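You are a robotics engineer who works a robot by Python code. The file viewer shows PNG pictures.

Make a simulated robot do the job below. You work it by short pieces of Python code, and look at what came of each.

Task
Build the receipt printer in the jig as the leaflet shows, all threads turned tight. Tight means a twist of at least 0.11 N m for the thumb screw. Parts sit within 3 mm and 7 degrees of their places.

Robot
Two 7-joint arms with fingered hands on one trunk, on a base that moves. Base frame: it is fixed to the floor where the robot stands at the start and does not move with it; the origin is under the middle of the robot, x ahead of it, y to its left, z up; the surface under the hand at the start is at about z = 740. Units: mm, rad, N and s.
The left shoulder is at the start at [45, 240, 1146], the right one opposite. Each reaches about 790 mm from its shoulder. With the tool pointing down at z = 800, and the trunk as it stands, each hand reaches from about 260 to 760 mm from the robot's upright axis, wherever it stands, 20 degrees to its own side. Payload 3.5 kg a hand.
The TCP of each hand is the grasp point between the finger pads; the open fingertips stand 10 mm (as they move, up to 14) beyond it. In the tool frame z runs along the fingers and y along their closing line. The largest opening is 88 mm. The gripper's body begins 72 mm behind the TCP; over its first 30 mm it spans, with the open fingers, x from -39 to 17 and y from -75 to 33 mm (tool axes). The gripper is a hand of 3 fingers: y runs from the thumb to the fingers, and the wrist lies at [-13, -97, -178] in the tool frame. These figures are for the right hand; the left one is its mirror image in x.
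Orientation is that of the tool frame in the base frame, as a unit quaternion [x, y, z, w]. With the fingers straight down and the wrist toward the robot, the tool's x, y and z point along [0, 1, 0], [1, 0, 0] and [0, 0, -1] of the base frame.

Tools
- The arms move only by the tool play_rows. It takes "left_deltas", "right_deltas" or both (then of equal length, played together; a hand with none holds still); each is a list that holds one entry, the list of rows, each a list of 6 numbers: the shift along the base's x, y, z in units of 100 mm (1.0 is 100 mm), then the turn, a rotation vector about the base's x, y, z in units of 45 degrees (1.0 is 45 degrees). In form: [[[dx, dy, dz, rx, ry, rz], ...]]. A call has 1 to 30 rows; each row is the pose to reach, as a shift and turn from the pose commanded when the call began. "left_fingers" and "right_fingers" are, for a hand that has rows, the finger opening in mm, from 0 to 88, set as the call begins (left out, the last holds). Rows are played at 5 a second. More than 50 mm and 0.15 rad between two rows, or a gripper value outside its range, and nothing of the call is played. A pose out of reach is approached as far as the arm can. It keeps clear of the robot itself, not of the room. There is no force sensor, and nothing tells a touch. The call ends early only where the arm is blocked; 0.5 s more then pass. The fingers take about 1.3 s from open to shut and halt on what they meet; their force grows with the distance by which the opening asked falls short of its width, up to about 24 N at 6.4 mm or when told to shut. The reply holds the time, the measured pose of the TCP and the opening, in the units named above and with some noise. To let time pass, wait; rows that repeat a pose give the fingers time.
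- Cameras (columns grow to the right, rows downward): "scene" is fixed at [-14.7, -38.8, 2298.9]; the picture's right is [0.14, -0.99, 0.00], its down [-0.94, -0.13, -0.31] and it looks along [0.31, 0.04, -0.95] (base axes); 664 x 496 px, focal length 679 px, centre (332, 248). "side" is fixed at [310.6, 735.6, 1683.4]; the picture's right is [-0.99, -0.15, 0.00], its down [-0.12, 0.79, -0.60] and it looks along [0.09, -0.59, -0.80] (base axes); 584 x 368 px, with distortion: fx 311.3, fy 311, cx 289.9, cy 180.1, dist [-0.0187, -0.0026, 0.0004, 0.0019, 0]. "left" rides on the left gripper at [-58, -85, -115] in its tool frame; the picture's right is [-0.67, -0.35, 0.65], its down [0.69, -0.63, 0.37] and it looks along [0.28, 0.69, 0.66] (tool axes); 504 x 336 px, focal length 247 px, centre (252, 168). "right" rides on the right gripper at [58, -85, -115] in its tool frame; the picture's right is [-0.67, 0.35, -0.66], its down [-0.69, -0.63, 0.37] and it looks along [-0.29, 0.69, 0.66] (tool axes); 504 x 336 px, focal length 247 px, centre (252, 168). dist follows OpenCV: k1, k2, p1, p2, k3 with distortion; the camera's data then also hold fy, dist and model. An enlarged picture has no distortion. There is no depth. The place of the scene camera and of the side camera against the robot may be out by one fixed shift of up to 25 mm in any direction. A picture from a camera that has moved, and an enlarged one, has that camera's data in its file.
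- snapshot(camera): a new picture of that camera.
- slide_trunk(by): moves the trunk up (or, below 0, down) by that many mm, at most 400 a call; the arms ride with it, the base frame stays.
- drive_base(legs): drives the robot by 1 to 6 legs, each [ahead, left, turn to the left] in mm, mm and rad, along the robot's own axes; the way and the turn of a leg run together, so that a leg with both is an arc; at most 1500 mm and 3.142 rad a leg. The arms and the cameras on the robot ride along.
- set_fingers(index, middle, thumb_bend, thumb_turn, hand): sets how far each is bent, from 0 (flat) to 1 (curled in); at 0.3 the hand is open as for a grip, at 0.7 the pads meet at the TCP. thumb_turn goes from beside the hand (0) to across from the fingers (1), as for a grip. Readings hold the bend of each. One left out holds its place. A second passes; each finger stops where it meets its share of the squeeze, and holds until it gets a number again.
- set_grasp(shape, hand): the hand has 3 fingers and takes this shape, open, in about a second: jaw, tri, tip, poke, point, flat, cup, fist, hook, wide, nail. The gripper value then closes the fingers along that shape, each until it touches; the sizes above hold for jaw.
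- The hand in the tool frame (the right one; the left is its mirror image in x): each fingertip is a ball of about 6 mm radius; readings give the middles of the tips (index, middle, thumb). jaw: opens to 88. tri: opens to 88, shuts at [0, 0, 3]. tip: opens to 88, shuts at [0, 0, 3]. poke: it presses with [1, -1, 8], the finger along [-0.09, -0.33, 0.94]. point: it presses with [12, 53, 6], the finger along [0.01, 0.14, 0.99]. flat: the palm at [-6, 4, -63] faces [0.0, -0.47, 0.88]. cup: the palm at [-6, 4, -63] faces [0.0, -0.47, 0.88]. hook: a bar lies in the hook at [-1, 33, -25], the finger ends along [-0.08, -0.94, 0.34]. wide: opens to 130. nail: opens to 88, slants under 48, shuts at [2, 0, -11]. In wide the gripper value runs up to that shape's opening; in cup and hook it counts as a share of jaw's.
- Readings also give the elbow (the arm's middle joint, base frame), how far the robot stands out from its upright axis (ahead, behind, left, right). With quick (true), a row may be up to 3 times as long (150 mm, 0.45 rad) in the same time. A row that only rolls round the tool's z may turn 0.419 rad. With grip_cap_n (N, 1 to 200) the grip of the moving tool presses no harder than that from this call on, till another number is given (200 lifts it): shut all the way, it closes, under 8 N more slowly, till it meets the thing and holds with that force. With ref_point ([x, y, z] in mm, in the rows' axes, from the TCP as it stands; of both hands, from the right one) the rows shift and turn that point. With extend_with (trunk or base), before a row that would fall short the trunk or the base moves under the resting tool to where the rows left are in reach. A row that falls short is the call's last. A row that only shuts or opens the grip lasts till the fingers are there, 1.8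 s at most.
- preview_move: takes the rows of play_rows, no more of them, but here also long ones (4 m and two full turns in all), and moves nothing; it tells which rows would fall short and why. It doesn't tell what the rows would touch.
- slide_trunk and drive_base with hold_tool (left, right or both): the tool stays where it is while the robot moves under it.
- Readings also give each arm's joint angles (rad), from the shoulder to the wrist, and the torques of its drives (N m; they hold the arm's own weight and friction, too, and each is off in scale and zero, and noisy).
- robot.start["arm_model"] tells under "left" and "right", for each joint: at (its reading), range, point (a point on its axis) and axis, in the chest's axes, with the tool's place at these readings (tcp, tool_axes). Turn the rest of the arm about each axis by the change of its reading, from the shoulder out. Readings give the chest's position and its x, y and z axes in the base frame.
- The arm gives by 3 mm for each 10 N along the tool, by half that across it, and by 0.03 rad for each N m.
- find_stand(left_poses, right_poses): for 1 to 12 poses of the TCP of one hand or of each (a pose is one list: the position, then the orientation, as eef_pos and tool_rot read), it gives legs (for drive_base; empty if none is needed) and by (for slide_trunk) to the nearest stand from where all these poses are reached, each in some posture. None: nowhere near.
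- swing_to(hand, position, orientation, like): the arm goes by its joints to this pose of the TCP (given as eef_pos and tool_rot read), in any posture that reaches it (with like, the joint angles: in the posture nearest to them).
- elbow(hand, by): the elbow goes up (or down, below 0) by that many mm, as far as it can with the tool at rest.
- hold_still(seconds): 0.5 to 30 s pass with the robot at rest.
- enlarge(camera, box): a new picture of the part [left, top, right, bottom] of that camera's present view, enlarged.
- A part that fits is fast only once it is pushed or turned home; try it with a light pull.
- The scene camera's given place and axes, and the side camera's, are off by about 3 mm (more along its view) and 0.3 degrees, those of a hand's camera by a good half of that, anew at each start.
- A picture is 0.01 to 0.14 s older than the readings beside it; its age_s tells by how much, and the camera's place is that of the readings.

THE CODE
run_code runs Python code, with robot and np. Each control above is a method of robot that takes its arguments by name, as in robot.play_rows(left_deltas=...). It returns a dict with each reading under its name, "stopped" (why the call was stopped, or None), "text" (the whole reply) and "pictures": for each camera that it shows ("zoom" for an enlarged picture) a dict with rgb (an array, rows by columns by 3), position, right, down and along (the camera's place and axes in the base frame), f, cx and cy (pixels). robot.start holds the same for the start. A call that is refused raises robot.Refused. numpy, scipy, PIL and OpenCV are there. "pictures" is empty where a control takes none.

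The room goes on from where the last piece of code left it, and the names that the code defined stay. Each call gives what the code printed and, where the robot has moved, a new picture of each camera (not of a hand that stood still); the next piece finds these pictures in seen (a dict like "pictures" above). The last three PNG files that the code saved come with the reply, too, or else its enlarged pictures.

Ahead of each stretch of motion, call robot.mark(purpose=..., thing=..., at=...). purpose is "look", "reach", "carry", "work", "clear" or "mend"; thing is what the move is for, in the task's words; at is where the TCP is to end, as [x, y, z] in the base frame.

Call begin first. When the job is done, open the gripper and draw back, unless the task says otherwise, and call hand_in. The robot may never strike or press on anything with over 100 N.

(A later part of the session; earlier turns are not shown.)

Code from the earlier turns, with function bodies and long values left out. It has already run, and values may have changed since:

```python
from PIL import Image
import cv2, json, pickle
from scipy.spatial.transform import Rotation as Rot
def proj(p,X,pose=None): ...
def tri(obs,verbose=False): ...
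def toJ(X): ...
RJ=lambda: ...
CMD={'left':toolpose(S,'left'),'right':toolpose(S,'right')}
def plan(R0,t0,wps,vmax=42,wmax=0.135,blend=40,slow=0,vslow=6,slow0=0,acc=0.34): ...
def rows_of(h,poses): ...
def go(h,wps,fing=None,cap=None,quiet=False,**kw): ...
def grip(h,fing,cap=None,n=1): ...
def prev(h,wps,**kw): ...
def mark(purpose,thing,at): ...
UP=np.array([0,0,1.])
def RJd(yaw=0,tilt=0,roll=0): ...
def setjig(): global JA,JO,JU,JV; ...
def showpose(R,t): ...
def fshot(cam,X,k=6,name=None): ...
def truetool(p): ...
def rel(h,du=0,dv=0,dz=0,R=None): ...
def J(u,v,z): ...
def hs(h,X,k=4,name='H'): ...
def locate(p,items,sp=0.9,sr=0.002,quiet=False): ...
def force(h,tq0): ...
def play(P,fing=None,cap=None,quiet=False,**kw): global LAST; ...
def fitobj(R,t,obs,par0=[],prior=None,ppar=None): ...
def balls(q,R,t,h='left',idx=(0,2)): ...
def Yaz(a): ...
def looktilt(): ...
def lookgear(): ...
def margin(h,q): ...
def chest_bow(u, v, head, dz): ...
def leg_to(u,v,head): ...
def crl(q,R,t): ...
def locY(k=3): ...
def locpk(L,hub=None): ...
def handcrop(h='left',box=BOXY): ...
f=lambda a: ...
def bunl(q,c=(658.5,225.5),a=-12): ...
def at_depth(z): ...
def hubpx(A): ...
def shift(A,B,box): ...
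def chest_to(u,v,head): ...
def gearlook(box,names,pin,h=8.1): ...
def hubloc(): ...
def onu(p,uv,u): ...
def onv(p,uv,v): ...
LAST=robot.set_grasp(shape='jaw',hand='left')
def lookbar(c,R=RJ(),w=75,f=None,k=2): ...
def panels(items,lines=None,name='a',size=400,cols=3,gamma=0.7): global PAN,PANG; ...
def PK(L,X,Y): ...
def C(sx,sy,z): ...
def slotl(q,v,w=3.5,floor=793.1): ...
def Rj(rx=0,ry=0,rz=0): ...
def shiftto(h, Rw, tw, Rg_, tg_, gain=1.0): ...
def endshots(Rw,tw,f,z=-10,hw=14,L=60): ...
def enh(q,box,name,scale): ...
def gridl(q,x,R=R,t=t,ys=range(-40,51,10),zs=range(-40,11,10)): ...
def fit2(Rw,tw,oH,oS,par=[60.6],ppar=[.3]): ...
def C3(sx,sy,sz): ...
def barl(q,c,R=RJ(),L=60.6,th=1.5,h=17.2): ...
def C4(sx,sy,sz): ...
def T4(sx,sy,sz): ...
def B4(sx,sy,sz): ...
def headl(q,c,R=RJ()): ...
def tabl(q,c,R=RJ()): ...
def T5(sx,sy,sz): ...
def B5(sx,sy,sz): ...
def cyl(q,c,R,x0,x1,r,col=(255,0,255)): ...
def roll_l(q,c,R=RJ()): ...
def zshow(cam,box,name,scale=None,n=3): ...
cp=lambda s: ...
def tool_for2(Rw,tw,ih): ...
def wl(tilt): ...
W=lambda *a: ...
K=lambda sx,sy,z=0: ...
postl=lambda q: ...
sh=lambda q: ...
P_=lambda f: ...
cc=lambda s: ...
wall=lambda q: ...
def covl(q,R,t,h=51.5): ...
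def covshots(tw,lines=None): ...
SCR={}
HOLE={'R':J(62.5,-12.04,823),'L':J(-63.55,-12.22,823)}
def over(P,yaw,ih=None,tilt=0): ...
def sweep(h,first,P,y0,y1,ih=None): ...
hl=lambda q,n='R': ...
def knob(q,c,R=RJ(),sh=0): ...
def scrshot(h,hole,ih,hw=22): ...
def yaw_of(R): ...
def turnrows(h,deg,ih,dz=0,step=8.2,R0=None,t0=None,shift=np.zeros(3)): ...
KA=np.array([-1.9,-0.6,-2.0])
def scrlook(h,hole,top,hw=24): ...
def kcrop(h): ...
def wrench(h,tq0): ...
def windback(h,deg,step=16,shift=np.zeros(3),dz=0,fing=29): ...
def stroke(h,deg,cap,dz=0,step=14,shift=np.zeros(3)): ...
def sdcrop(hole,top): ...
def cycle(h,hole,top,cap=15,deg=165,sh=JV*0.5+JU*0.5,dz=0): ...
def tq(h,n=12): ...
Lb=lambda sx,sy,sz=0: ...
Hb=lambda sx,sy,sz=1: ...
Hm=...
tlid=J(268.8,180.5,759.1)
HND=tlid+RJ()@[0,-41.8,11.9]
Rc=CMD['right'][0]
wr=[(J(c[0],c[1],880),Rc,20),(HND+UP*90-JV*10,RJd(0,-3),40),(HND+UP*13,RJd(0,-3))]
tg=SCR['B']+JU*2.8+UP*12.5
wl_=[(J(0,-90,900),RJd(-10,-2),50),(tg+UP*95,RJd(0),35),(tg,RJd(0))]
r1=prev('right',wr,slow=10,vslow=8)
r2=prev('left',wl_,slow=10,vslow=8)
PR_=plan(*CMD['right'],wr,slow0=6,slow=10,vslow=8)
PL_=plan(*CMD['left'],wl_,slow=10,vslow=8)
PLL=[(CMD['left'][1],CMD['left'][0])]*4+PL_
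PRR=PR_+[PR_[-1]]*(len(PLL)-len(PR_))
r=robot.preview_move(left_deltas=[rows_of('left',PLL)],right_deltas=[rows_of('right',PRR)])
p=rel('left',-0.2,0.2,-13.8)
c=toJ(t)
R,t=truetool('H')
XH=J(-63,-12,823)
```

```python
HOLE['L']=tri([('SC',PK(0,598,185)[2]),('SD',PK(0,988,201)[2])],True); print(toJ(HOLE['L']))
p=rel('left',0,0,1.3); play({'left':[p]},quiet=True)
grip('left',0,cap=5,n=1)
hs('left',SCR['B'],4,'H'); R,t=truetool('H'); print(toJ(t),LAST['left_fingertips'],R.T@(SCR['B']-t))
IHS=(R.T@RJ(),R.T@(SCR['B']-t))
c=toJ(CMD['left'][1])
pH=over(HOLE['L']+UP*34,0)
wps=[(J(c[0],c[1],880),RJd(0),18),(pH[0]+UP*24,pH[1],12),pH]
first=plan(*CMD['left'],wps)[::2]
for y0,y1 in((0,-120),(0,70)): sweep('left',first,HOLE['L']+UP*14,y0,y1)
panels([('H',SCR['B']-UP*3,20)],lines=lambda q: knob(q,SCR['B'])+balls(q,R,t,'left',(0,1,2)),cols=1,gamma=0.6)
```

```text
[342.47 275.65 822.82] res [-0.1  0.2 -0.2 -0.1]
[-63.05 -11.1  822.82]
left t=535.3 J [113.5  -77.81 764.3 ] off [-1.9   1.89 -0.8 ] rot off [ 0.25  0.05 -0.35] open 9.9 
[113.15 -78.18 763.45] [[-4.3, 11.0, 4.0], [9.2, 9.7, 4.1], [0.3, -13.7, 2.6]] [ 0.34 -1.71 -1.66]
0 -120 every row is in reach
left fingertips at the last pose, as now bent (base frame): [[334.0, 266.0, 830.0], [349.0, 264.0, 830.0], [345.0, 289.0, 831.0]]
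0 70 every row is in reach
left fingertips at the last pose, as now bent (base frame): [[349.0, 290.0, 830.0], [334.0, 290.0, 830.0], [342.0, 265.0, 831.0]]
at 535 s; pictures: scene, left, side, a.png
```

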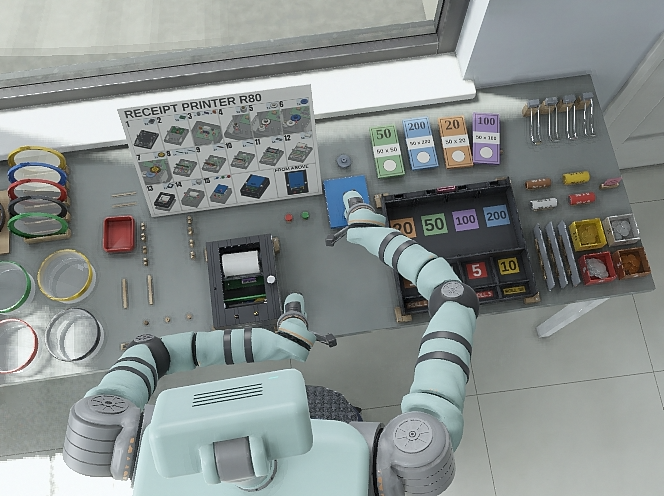

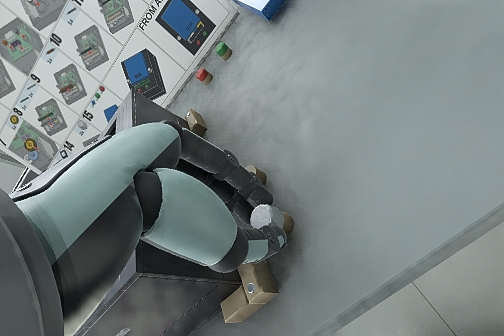

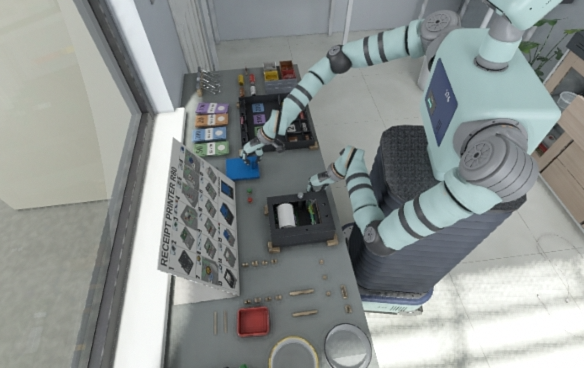

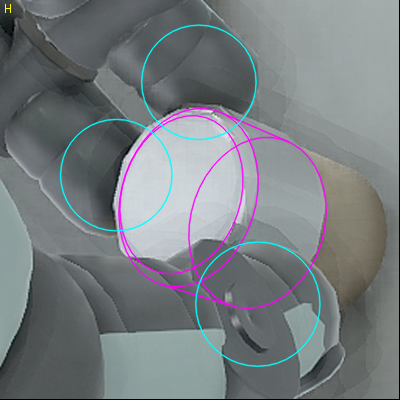

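```python
HOLE['L']=J(-62.9,-11.15,822.8)
IHS=(IHS[0],np.array([1.0,-1.2,-1.7]))
pH=over(HOLE['L']+UP*33+JU*1.5,0)
wps=[(J(c[0],c[1],880),RJd(0),18),(pH[0]+UP*24,pH[1],12),pH]
mark('carry','thumb screw',pH[0])
go('left',wps,slow0=14,slow=8,vslow=6)
hs('left',pH[0]-UP*10,4,'H'); R,t=truetool('H'); Rw,tw=R@IHS[0],R@IHS[1]+t; showpose(Rw,tw); print(LAST['left_fingertips'])
fshot('scene',t,6,name='SC'); fshot('side',t,6,name='SD')
panels([(k,tw-UP*14,26) for k in('H','SD')],size=600,cols=2)
```

```text
left t=539.2 J [-61.72  -9.27 853.2 ] off [-1.32  0.68 -0.9 ] rot off [ 0.23 -0.12 -0.35] open 10.2 
J [-62.73 -10.24 854.54] rot [-0.03 -0.05  0.08]
[[-5.6, 10.1, 4.4], [8.9, 10.8, 3.4], [0.3, -13.7, 2.6]]
at 539 s; pictures: scene, left, side, a.png
```

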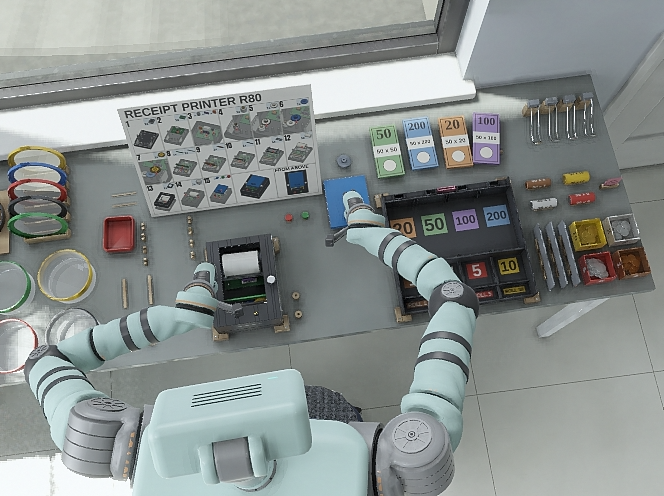

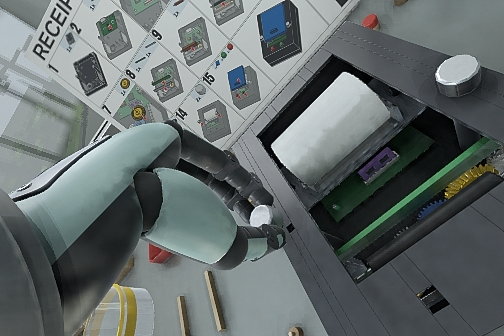

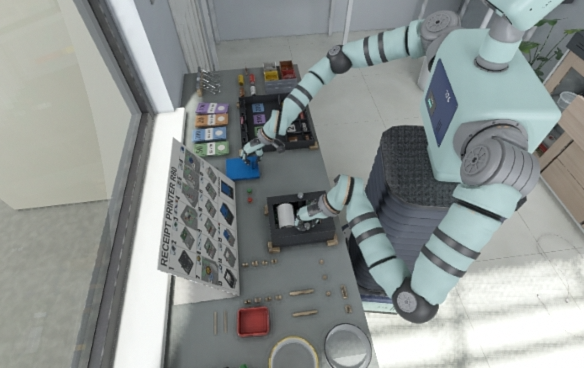

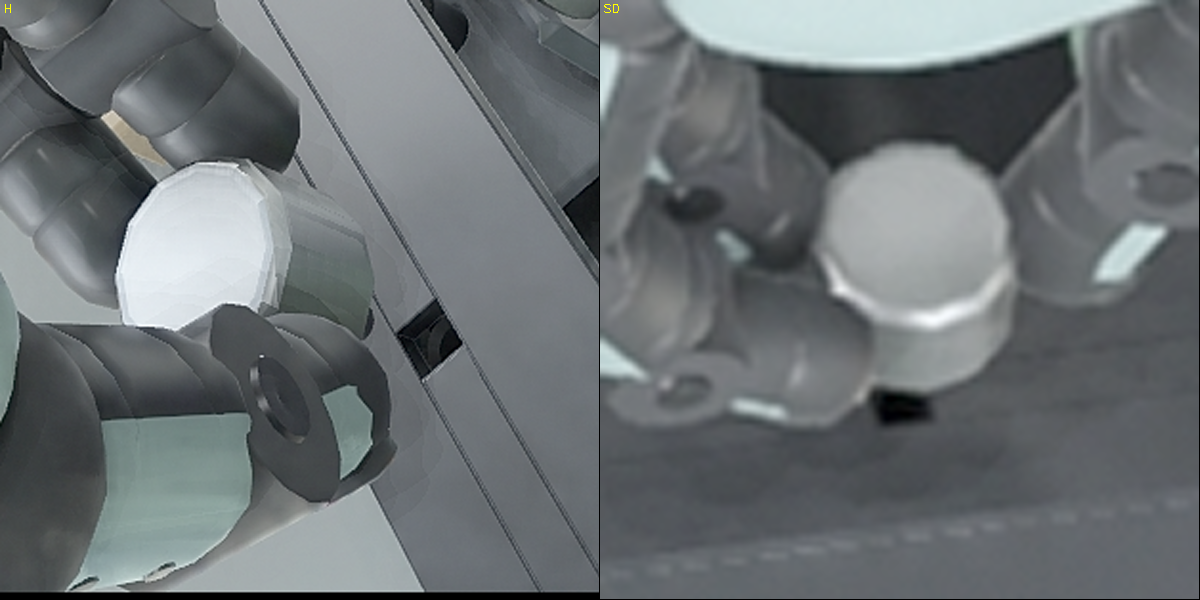

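```python
scrshot('left',HOLE['L'],IHS)
```

```text
J [-62.73 -10.24 854.54] rot [-0.03 -0.05  0.08]
at 539 s; pictures: a.png
```

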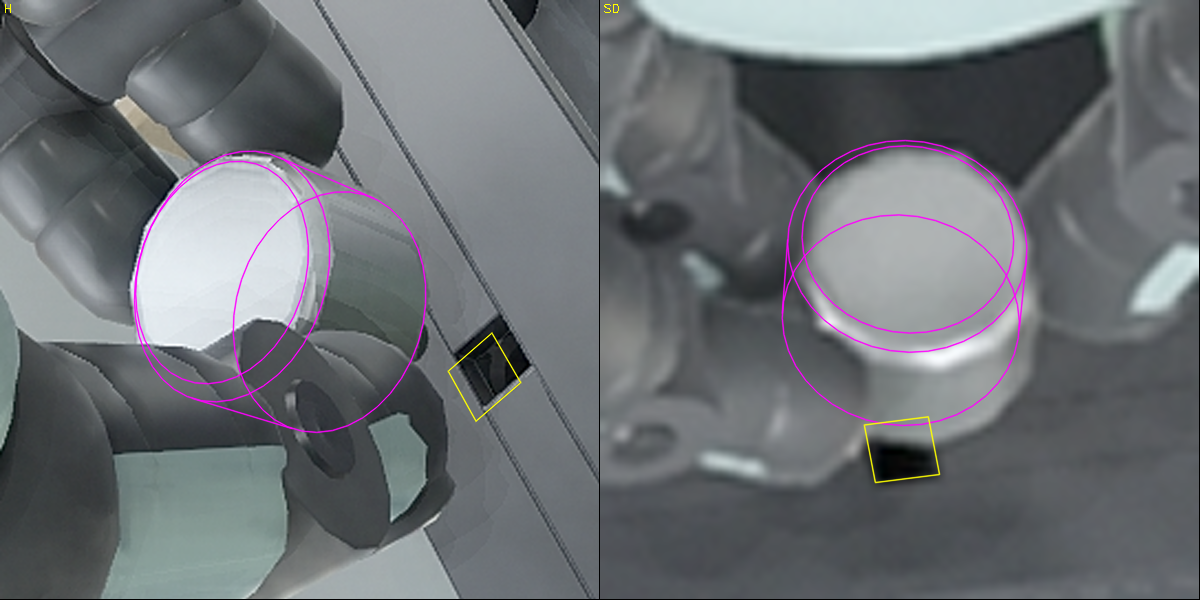

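```python
R,t=truetool('H'); Rk,tk=R@IHS[0],R@IHS[1]+t
panels([(k_,tk-UP*9,22) for k_ in('H','SD')],size=700,cols=2,gamma=0.7)
```

```text
at 539 s; pictures: a.png
```

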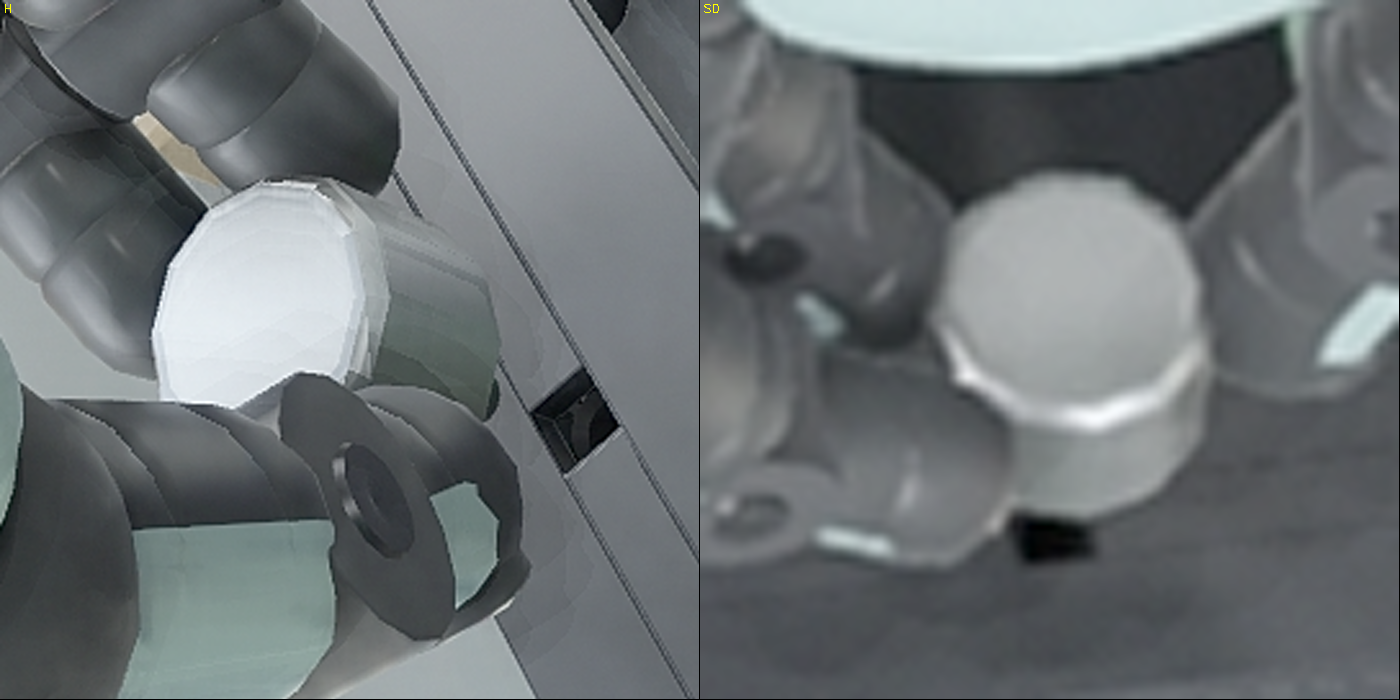

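```python
hc=np.mean([[529,410],[583,366],[623,427],[567,476]],0)
k,L,uv=PK(None,*hc)
locate('H',[(HOLE['L'],uv)])
T=('c',7.6,0);C1=('c',8.6,-1);B=('c',8.6,-12)
obs=[PK(T,158,330),PK(T,172,268),PK(T,210,210),PK(T,262,185),PK(T,315,188),PK(T,352,240),PK(T,360,300),PK(T,348,365),
PK(C1,375,228),PK(C1,388,295),PK(C1,380,350),PK(B,487,285),PK(B,499,335),PK(B,493,375),
PK(T,1070,174),PK(T,950,250),PK(T,1195,270),PK(T,1085,400),PK(T,1000,385),PK(T,1170,370),PK(C1,1085,428),PK(C1,1205,350),PK(C1,935,325),PK(B,1080,520),PK(B,1150,502),PK(B,1198,445)]
R,t=truetool('H'); print(toJ(t)); Rk0,tk0=R@IHS[0],R@IHS[1]+t
Rk,tk=fitobj(Rk0,tk0,obs,prior=[3,3,3,.1,.1,.001])
print('hole in side', toJ(HOLE['L']))
print('in hand',R.T@(tk-t), np.degrees(Rot.from_matrix(R.T@Rk@IHS[0].T).as_rotvec()))
sq=lambda q,hole:[(proj(q,np.array([hole+RJ()@[a*2.4,b*2.4,0] for a,b in((-1,-1),(1,-1),(1,1),(-1,1),(-1,-1))])),(255,255,0))]
panels([(k_,tk0-UP*9,22) for k_ in('H','SD')],size=600,cols=2,lines=lambda q: knob(q,tk,Rk,7)+sq(q,HOLE['L']))
```

```text
perr [-1.13 -0.54  0.14] [0.04 0.03 0.03] res [-0.  0.]
[-63.    -9.64 853.01]
res/sigma [ 0.2  0.7  2.1  0.9  2.5 -1.  -1.4  1.1  0.4  0.1  0.6  0.7  1.3 -0.2  2.8  1.   1.4 -0.1  1.   1.9  1.3  1.4 -0.6  2.   3.1  2.4] par []
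J [-63.83 -10.72 854.62] rot [0.09 1.26 0.12]
hole in side [-62.9  -11.15 822.8 ]
in hand [ 0.83 -1.07 -1.62] [-0.13  1.27  0.  ]
at 539 s; pictures: a.png
```

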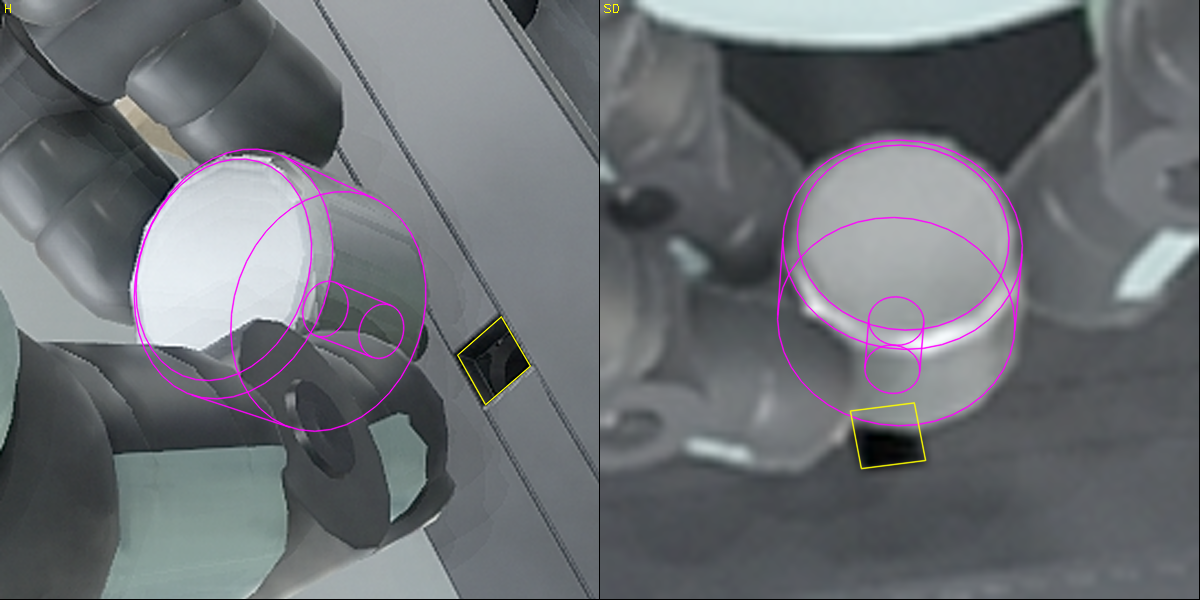

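```python
IHS=(R.T@Rk,R.T@(tk-t))
Rg=Rot.from_rotvec(RJ()@np.radians([0,0.3,0.12])).as_matrix()@RJ()
wp=shiftto('left',Rk,tk,Rg,HOLE['L']+UP*24.5,0.85)
print(toJ(wp[0]),toJ(CMD['left'][1]))
mark('carry','thumb screw',wp[0]-UP*9)
go('left',[wp],vmax=5)
tq0=np.array(LAST['left_joint torques'])
Rk,tk=scrshot('left',HOLE['L'],IHS)
```

```text
[-59.6  -10.32 846.83] [-60.4   -9.95 854.1 ]
left t=540.4 J [-61.92 -10.99 846.5 ] off [-2.32 -0.67 -0.33] rot off [ 0.02 -0.09  0.23] open 10.2 
J [-63.29 -11.68 848.26] rot [-0.14  0.33  0.53]
at 540 s; pictures: scene, left, side, a.png
```

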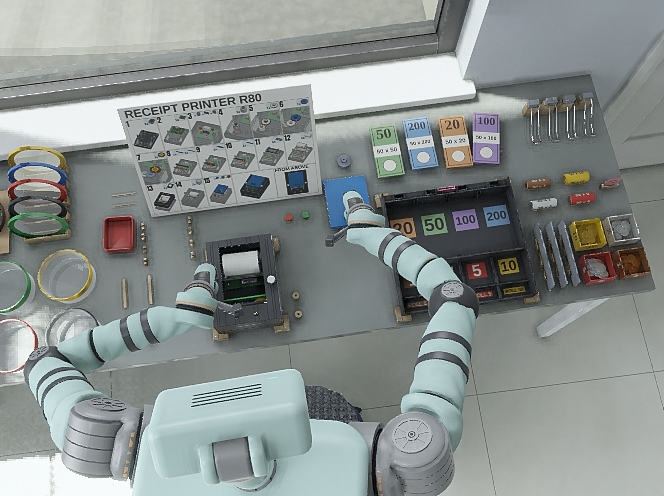

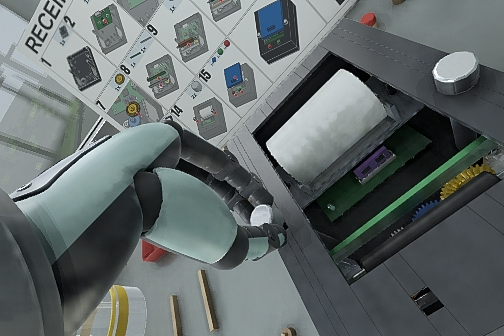

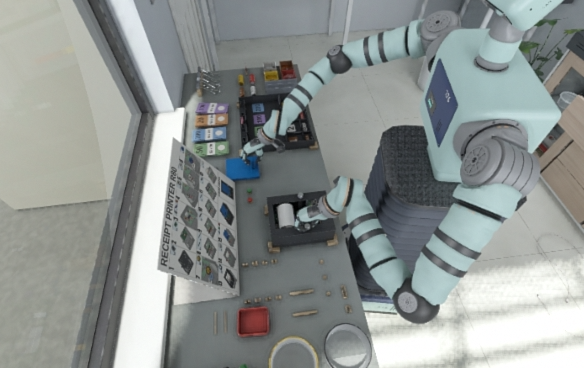

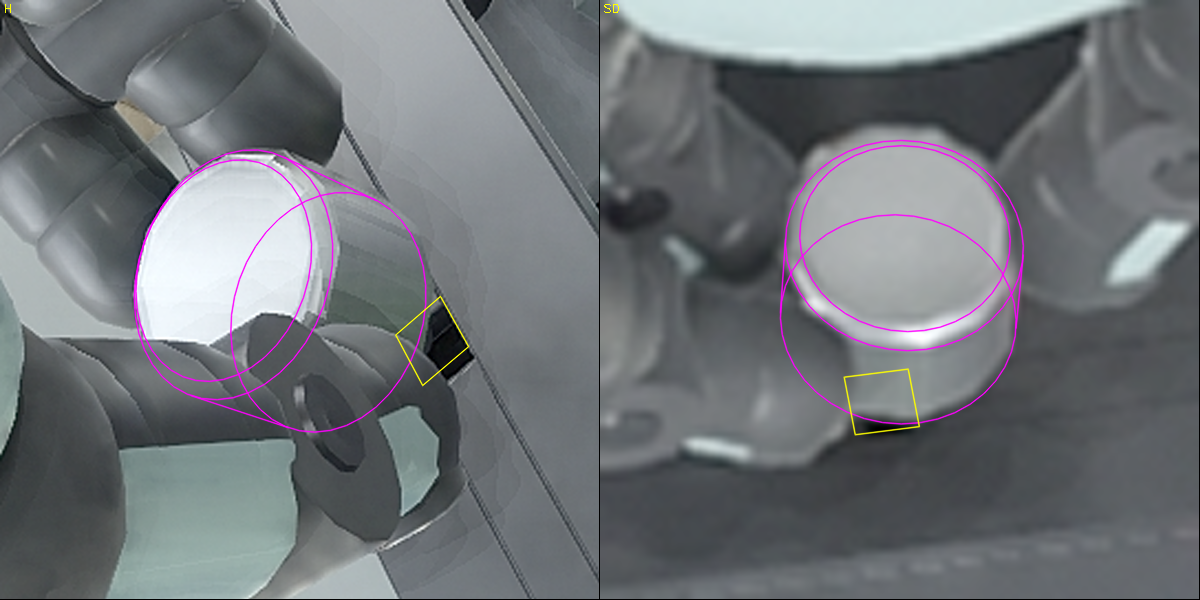

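```python
panels([(k_,tk-UP*9,22) for k_ in('H','SD')],size=700,cols=2,gamma=0.7)
```

```text
at 540 s; pictures: a.png
```

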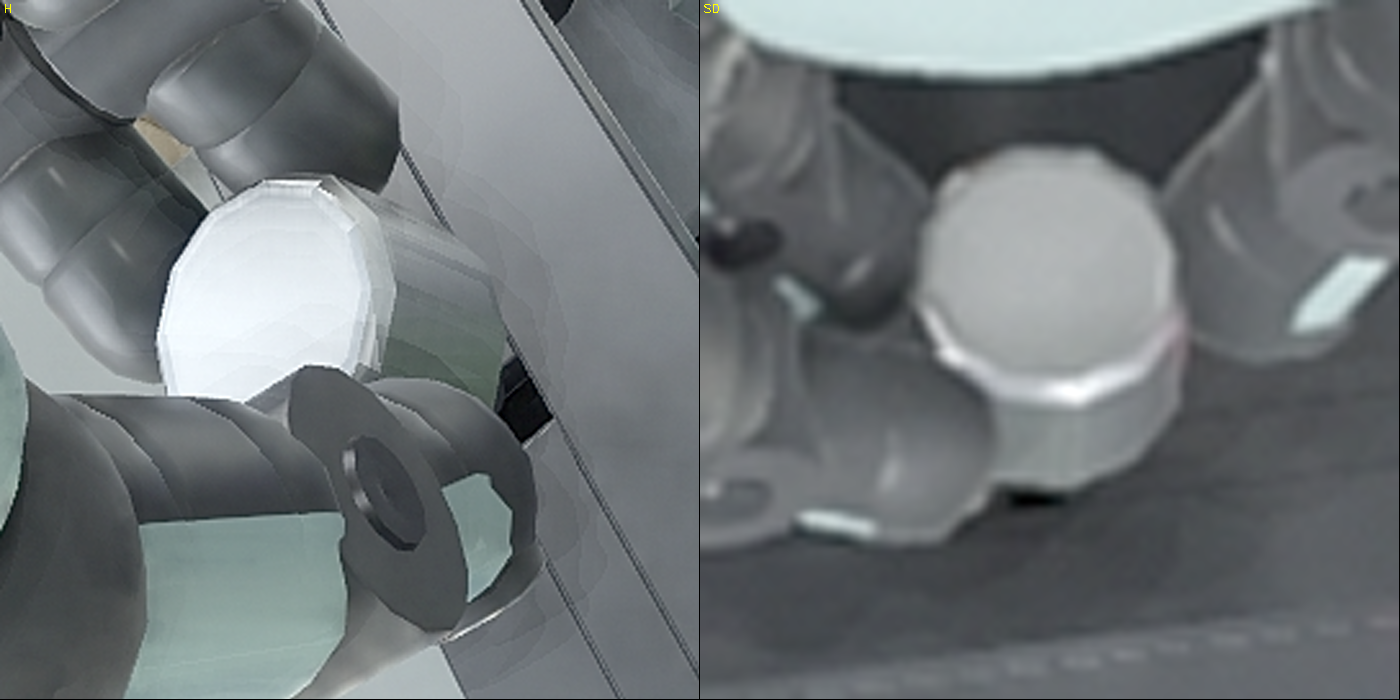

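```python
hl=HOLE['L']
k,L,uv=PK(None,553,417); k,L,uv2=PK(None,512,354)
locate('H',[(hl+RJ()@[2.4,-2.4,0],uv),(hl+RJ()@[2.4,2.4,0],uv2)])
obs=[PK(T,163,330),PK(T,176,268),PK(T,214,210),PK(T,262,184),PK(T,318,190),PK(T,355,238),PK(T,366,295),PK(T,355,360),
PK(C1,382,225),PK(C1,396,290),PK(C1,388,345),PK(B,492,280),PK(B,506,335),PK(B,500,375),
PK(C1,1050,147),PK(T,928,260),PK(T,1166,262),PK(T,1062,376),PK(T,985,362),PK(T,1145,345),PK(C1,1062,404),PK(C1,1180,320),PK(C1,916,300),PK(B,1065,492),PK(B,1130,470),PK(B,1175,420)]
R,t=truetool('H'); print(toJ(t)); Rk0,tk0=R@IHS[0],R@IHS[1]+t
Rk,tk2=fitobj(Rk0,tk0,obs,prior=[3,3,3,.05,.05,.001])
print('tip',toJ(tk2-Rk[:,2]*21.5),'hole',toJ(hl))
panels([(k_,tk-UP*9,22) for k_ in('H','SD')],size=600,cols=2,lines=lambda q: knob(q,tk2,Rk,9.5)+sq(q,HOLE['L']))
```

```text
perr [ 0.17  0.65 -0.  ] [-0.   -0.02 -0.02] res [-0.3 -0.1  0.3  0.1]
[-62.23  -9.91 846.67]
res/sigma [ 0.2  1.1  2.3  1.7  0.9 -1.9 -1.5  0.4  1.4  1.   0.7  1.   1.8  0.3  1.9 -0.9 -0.8 -0.2  0.3  1.4  1.2  0.5 -1.2  2.2  2.8  2.9] par []
J [-62.66 -11.27 848.38] rot [0.12 0.17 0.51]
tip [-62.73 -11.22 826.88] hole [-62.9  -11.15 822.8 ]
at 540 s; pictures: a.png
```

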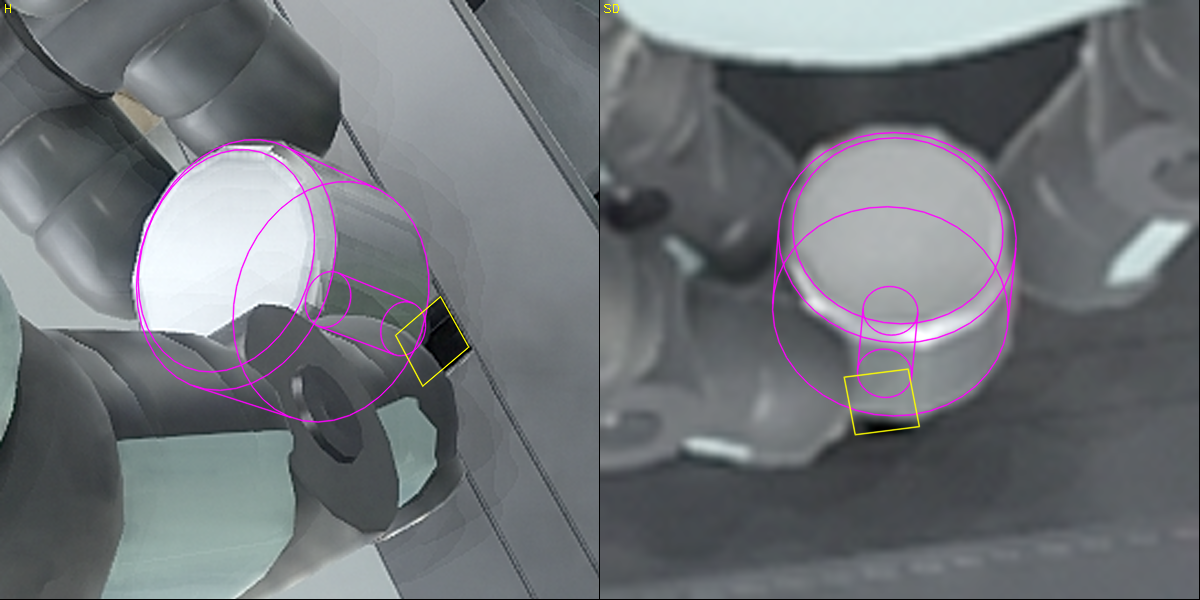

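```python
IHS=(R.T@Rk,R.T@(tk2-t))
tq0=np.array(LAST['left_joint torques'])
go('left',[rel('left',0,0,-7.5)],vmax=3)
print(force('left',tq0))
Rk,tk=scrshot('left',HOLE['L'],IHS)
```

```text
left t=541.9 J [-61.92  -9.22 839.4 ] off [-2.32  1.1   0.07] rot off [ 0.02 -0.09  0.23] open 10.2 
[ 0.7   0.99 -1.4 ]
J [-62.87 -10.87 840.01] rot [0.06 0.19 0.46]
at 542 s; pictures: scene, left, side, a.png
```

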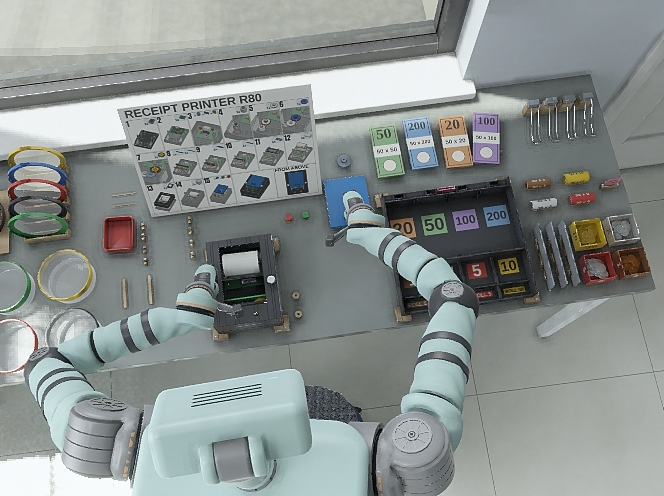

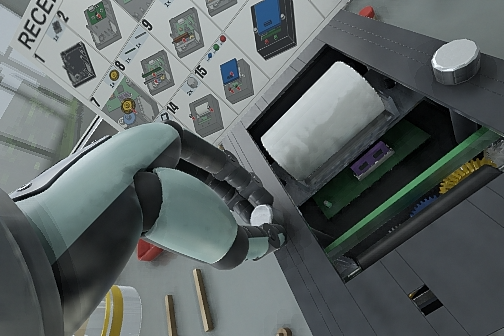

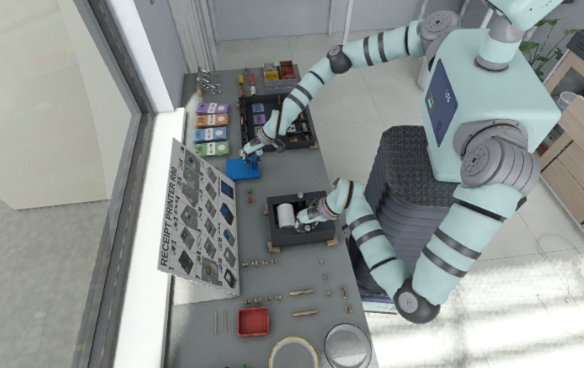

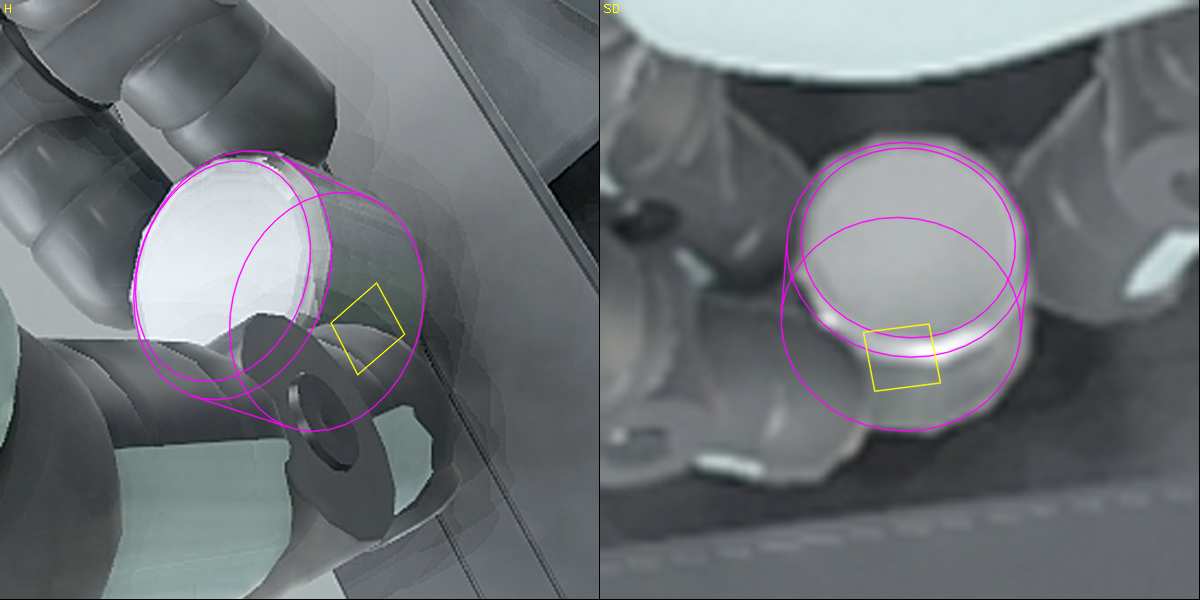

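```python
go('left',[rel('left',0,0,-3.2)],vmax=2)
print(force('left',tq0))
Rk,tk=scrshot('left',HOLE['L'],IHS); print(LAST['left_fingertips'])
```

```text
left t=543.0 J [-61.08 -10.61 836.2 ] off [-1.48 -0.29  0.07] rot off [ 0.02 -0.09  0.23] open 10.3 
[ 2.05  0.2  -2.24]
J [-61.61 -11.46 837.73] rot [0.02 0.16 0.46]
[[-5.6, 10.1, 4.4], [8.6, 9.6, 3.0], [0.0, -14.1, 2.2]]
at 543 s; pictures: scene, left, side, a.png
```

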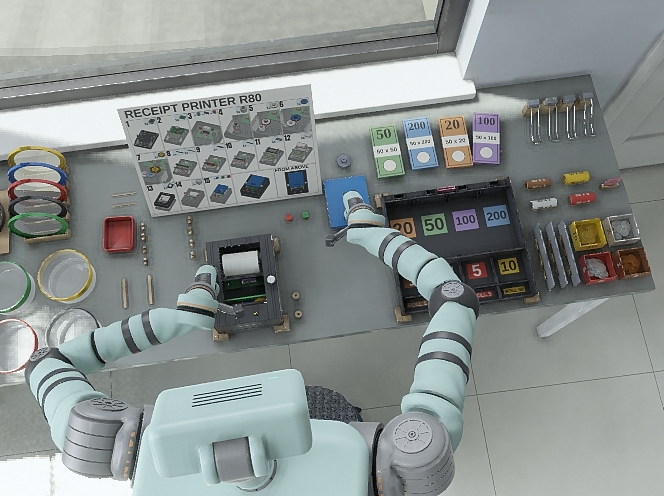

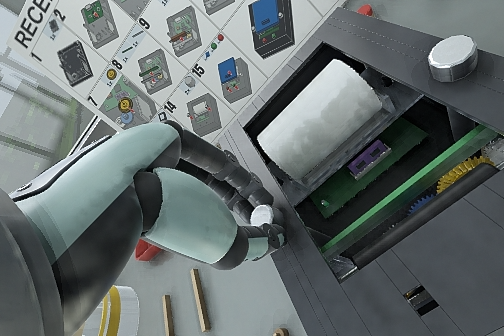

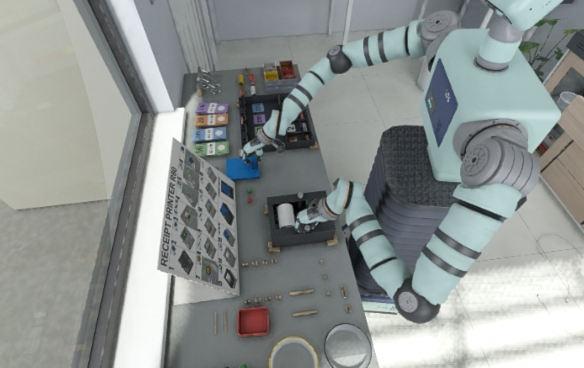

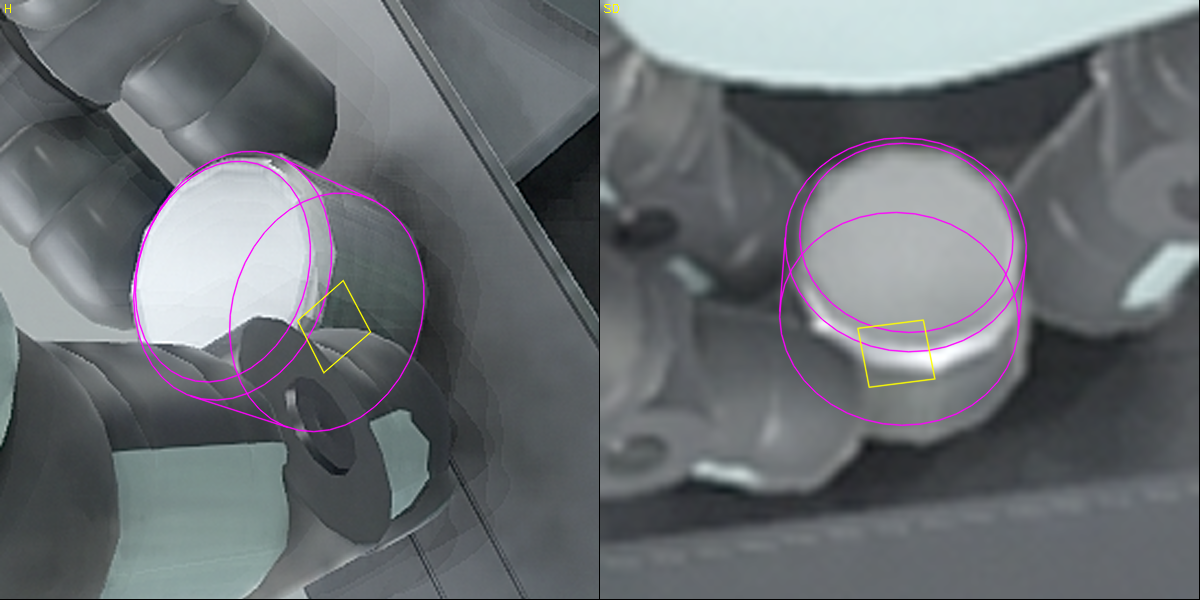

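```python
mark('work','thumb screw',CMD['left'][1]-UP*3)
go('left',[rel('left',0,0,-1.3)],vmax=2)
print(force('left',tq0))
Rk,tk=scrshot('left',HOLE['L'],IHS); print(LAST['left_fingertips'])
```

```text
left t=543.8 J [-61.43 -10.72 835.4 ] off [-1.82 -0.4   0.57] rot off [ 0.09 -0.19  0.23] open 10.6 
[1.02 1.72 1.45]
J [-61.79 -11.31 836.32] rot [0.11 0.13 0.46]
[[-5.0, 11.1, 3.8], [9.6, 10.0, 2.6], [0.0, -14.1, 2.2]]
at 544 s; pictures: scene, side, a.png
```

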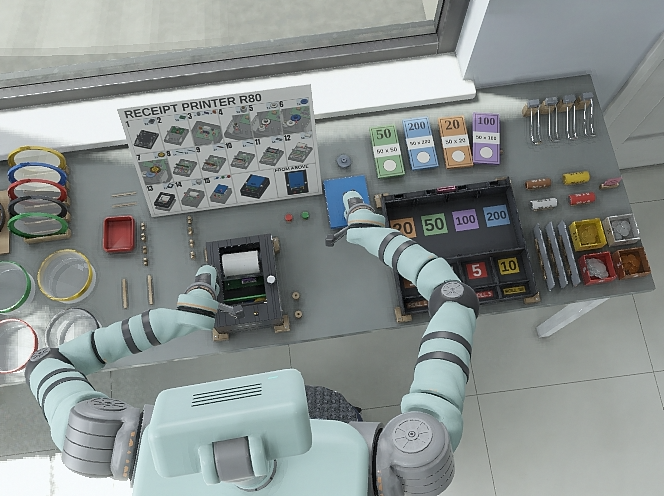

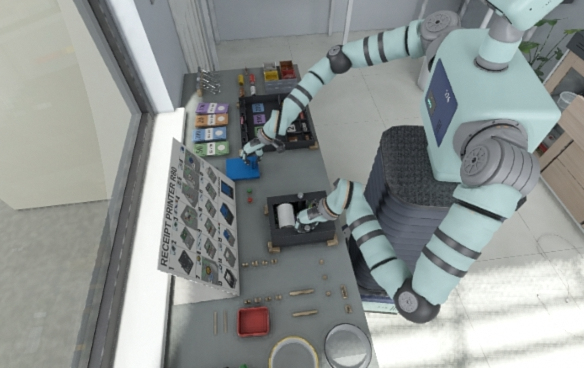

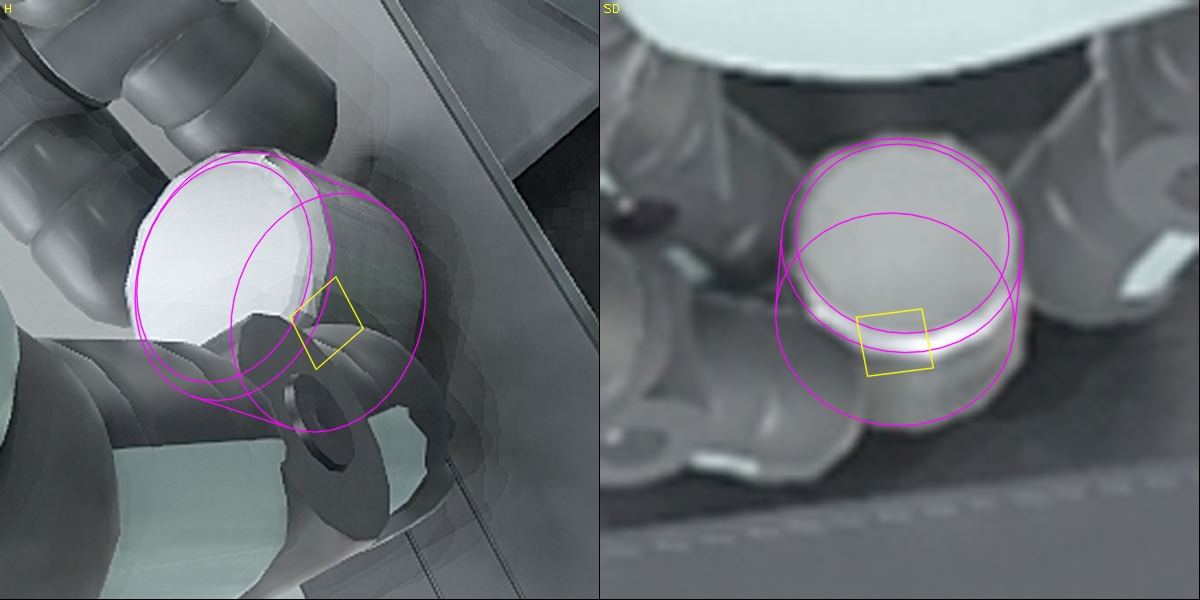

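```python
ih=np.array([1.0,-1.5,-2.])
rows=turnrows('left',-115,ih,-0.6,10)
r=robot.preview_move(left_deltas=[rows_of('left',rows)]); print(r['text'][:500])
if 'short' not in r['text'] or 'No row' in r['text'] or 'no row' in r['text']:
    a=kcrop('left')
    play({'left':rows},cap=9); b=kcrop('left')
    print(force('left',tq0),LAST['left_fingertips'],LAST['left_joint angles'],LAST['left_joint torques'])
    Image.fromarray(np.hstack([a,b,sdcrop(HOLE['L'],837)])).save('b.png')
```

```text
every row is in reach
left fingertips at the last pose, as now bent (base frame): [[335.0, 263.0, 830.0], [349.0, 262.0, 830.0], [342.0, 287.0, 830.0]]
left t=546.9 J [-60.47 -11.   833.8 ] off [-0.75  2.38 -0.43] rot off [-0.19 -0.59  0.02] open 10.1 
[ 0.35 -3.28 -4.37] [[-5.2, 10.2, 4.2], [10.0, 8.8, 3.1], [-0.8, -14.0, 2.2]] [1.04, 1.058, -1.496, 1.7, 2.253, -0.866, -1.1] [10.63, 5.31, 3.69, 1.37, 0.2, 0.31, 0.12]
at 547 s; pictures: scene, left, side, b.png
```

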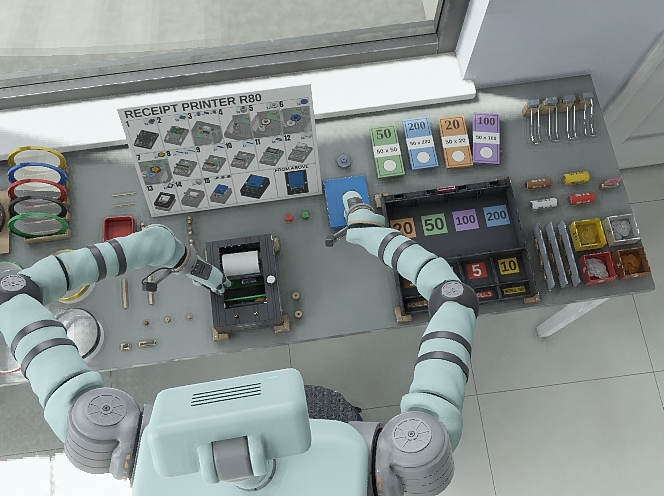

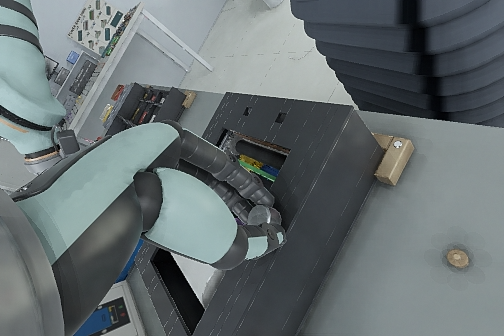

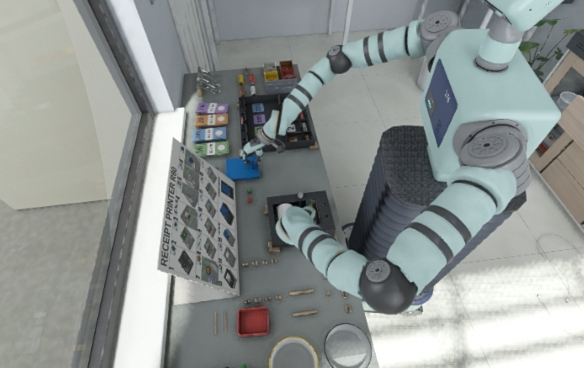

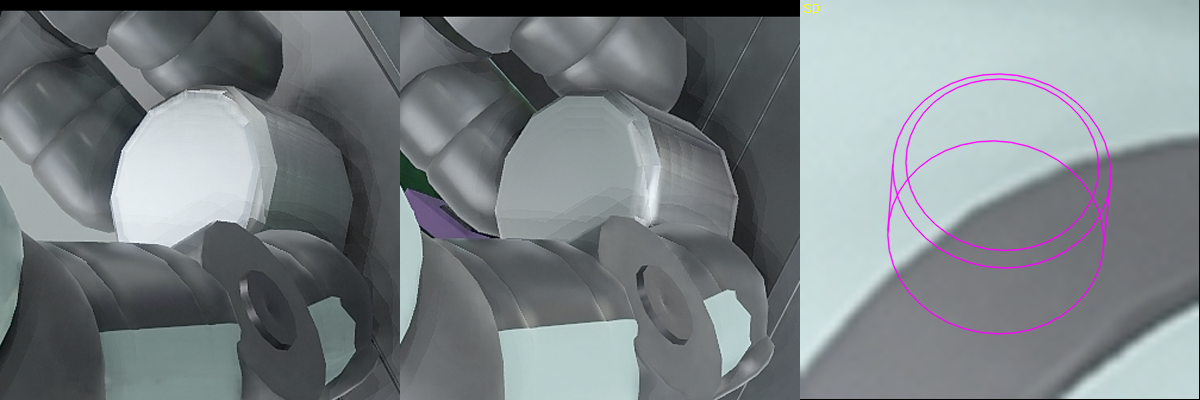

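```python
KA0=KA.copy(); KA=np.array([-1.3,-1.2,-2.])
windback('left',170,step=14)
scrlook('left',HOLE['L'],836.8); print(LAST['left_joint angles'],LAST['left_joint torques'])
```

```text
left t=551.5 J [-63.13  -8.75 833.5 ] off [-2.68  1.14 -0.73] rot off [ 0.04  0.12 -0.02] open 28.6 
tool [-63.08  -9.83 833.24] knob in tool [ 0.93 -0.9  -3.57]
[0.215, 0.079, -0.492, 1.871, 0.531, -2.627, 2.588] [6.5, -0.04, -0.51, 5.13, -0.31, -0.31, 0.15]
at 552 s; pictures: scene, left, side, a.png
```

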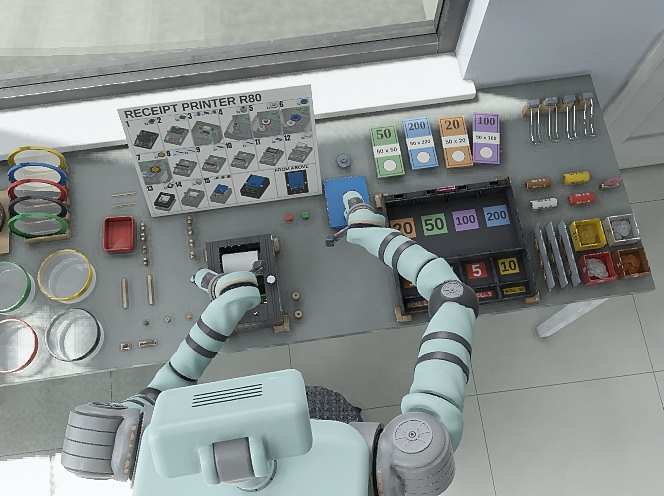

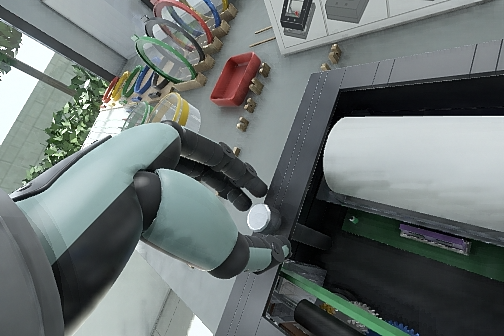

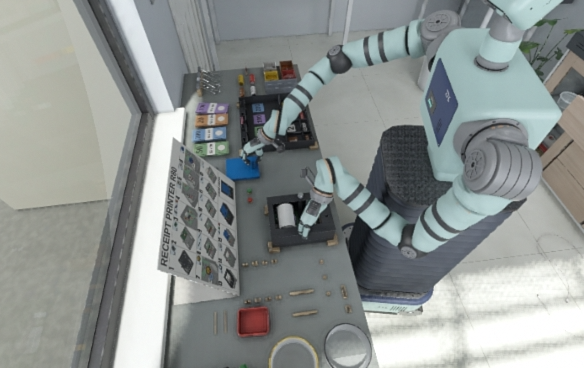

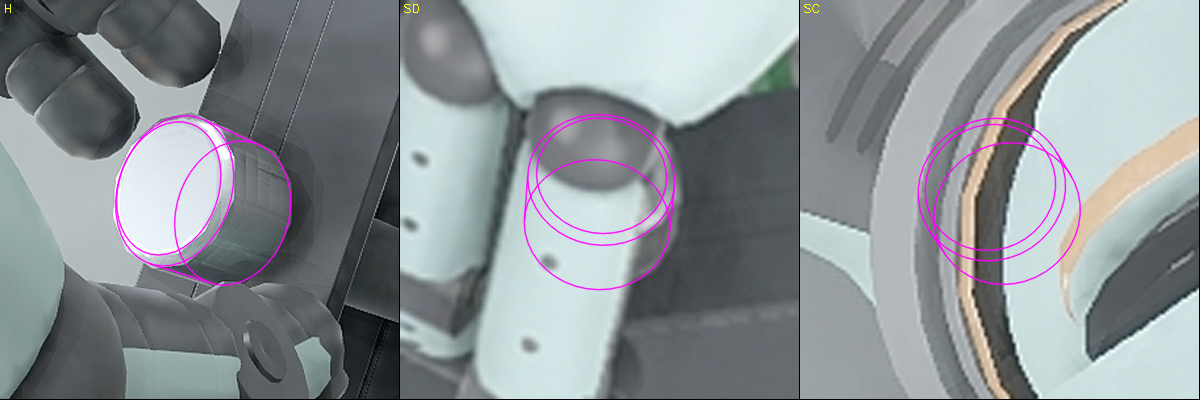

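```python
shL=JU*1.2+JV*0.7
a,b=stroke('left',-165,12,dz=-0.2,shift=-shL)
Image.fromarray(np.hstack([a,b])).save('b.png'); print(yaw_of(CMD['left'][0]),LAST['left_joint torques'])
```

```text
left t=552.8 J [-62.08  -9.06 833.3 ] off [-1.63  0.83 -0.93] rot off [-0.01  0.28 -0.14] open 11.2 
left t=555.9 J [-62.59 -13.92 832.9 ] off [-1.82  0.11 -1.13] rot off [ 0.04 -0.38  0.3 ] open 10.7 
[[-4.0, 10.4, 4.1], [9.4, 9.0, 2.9], [-0.8, -13.1, 1.9]]
-109.99840948827 [10.25, 7.58, 2.31, 1.45, 0.15, -0.63, 0.31]
at 556 s; pictures: scene, left, side, b.png
```

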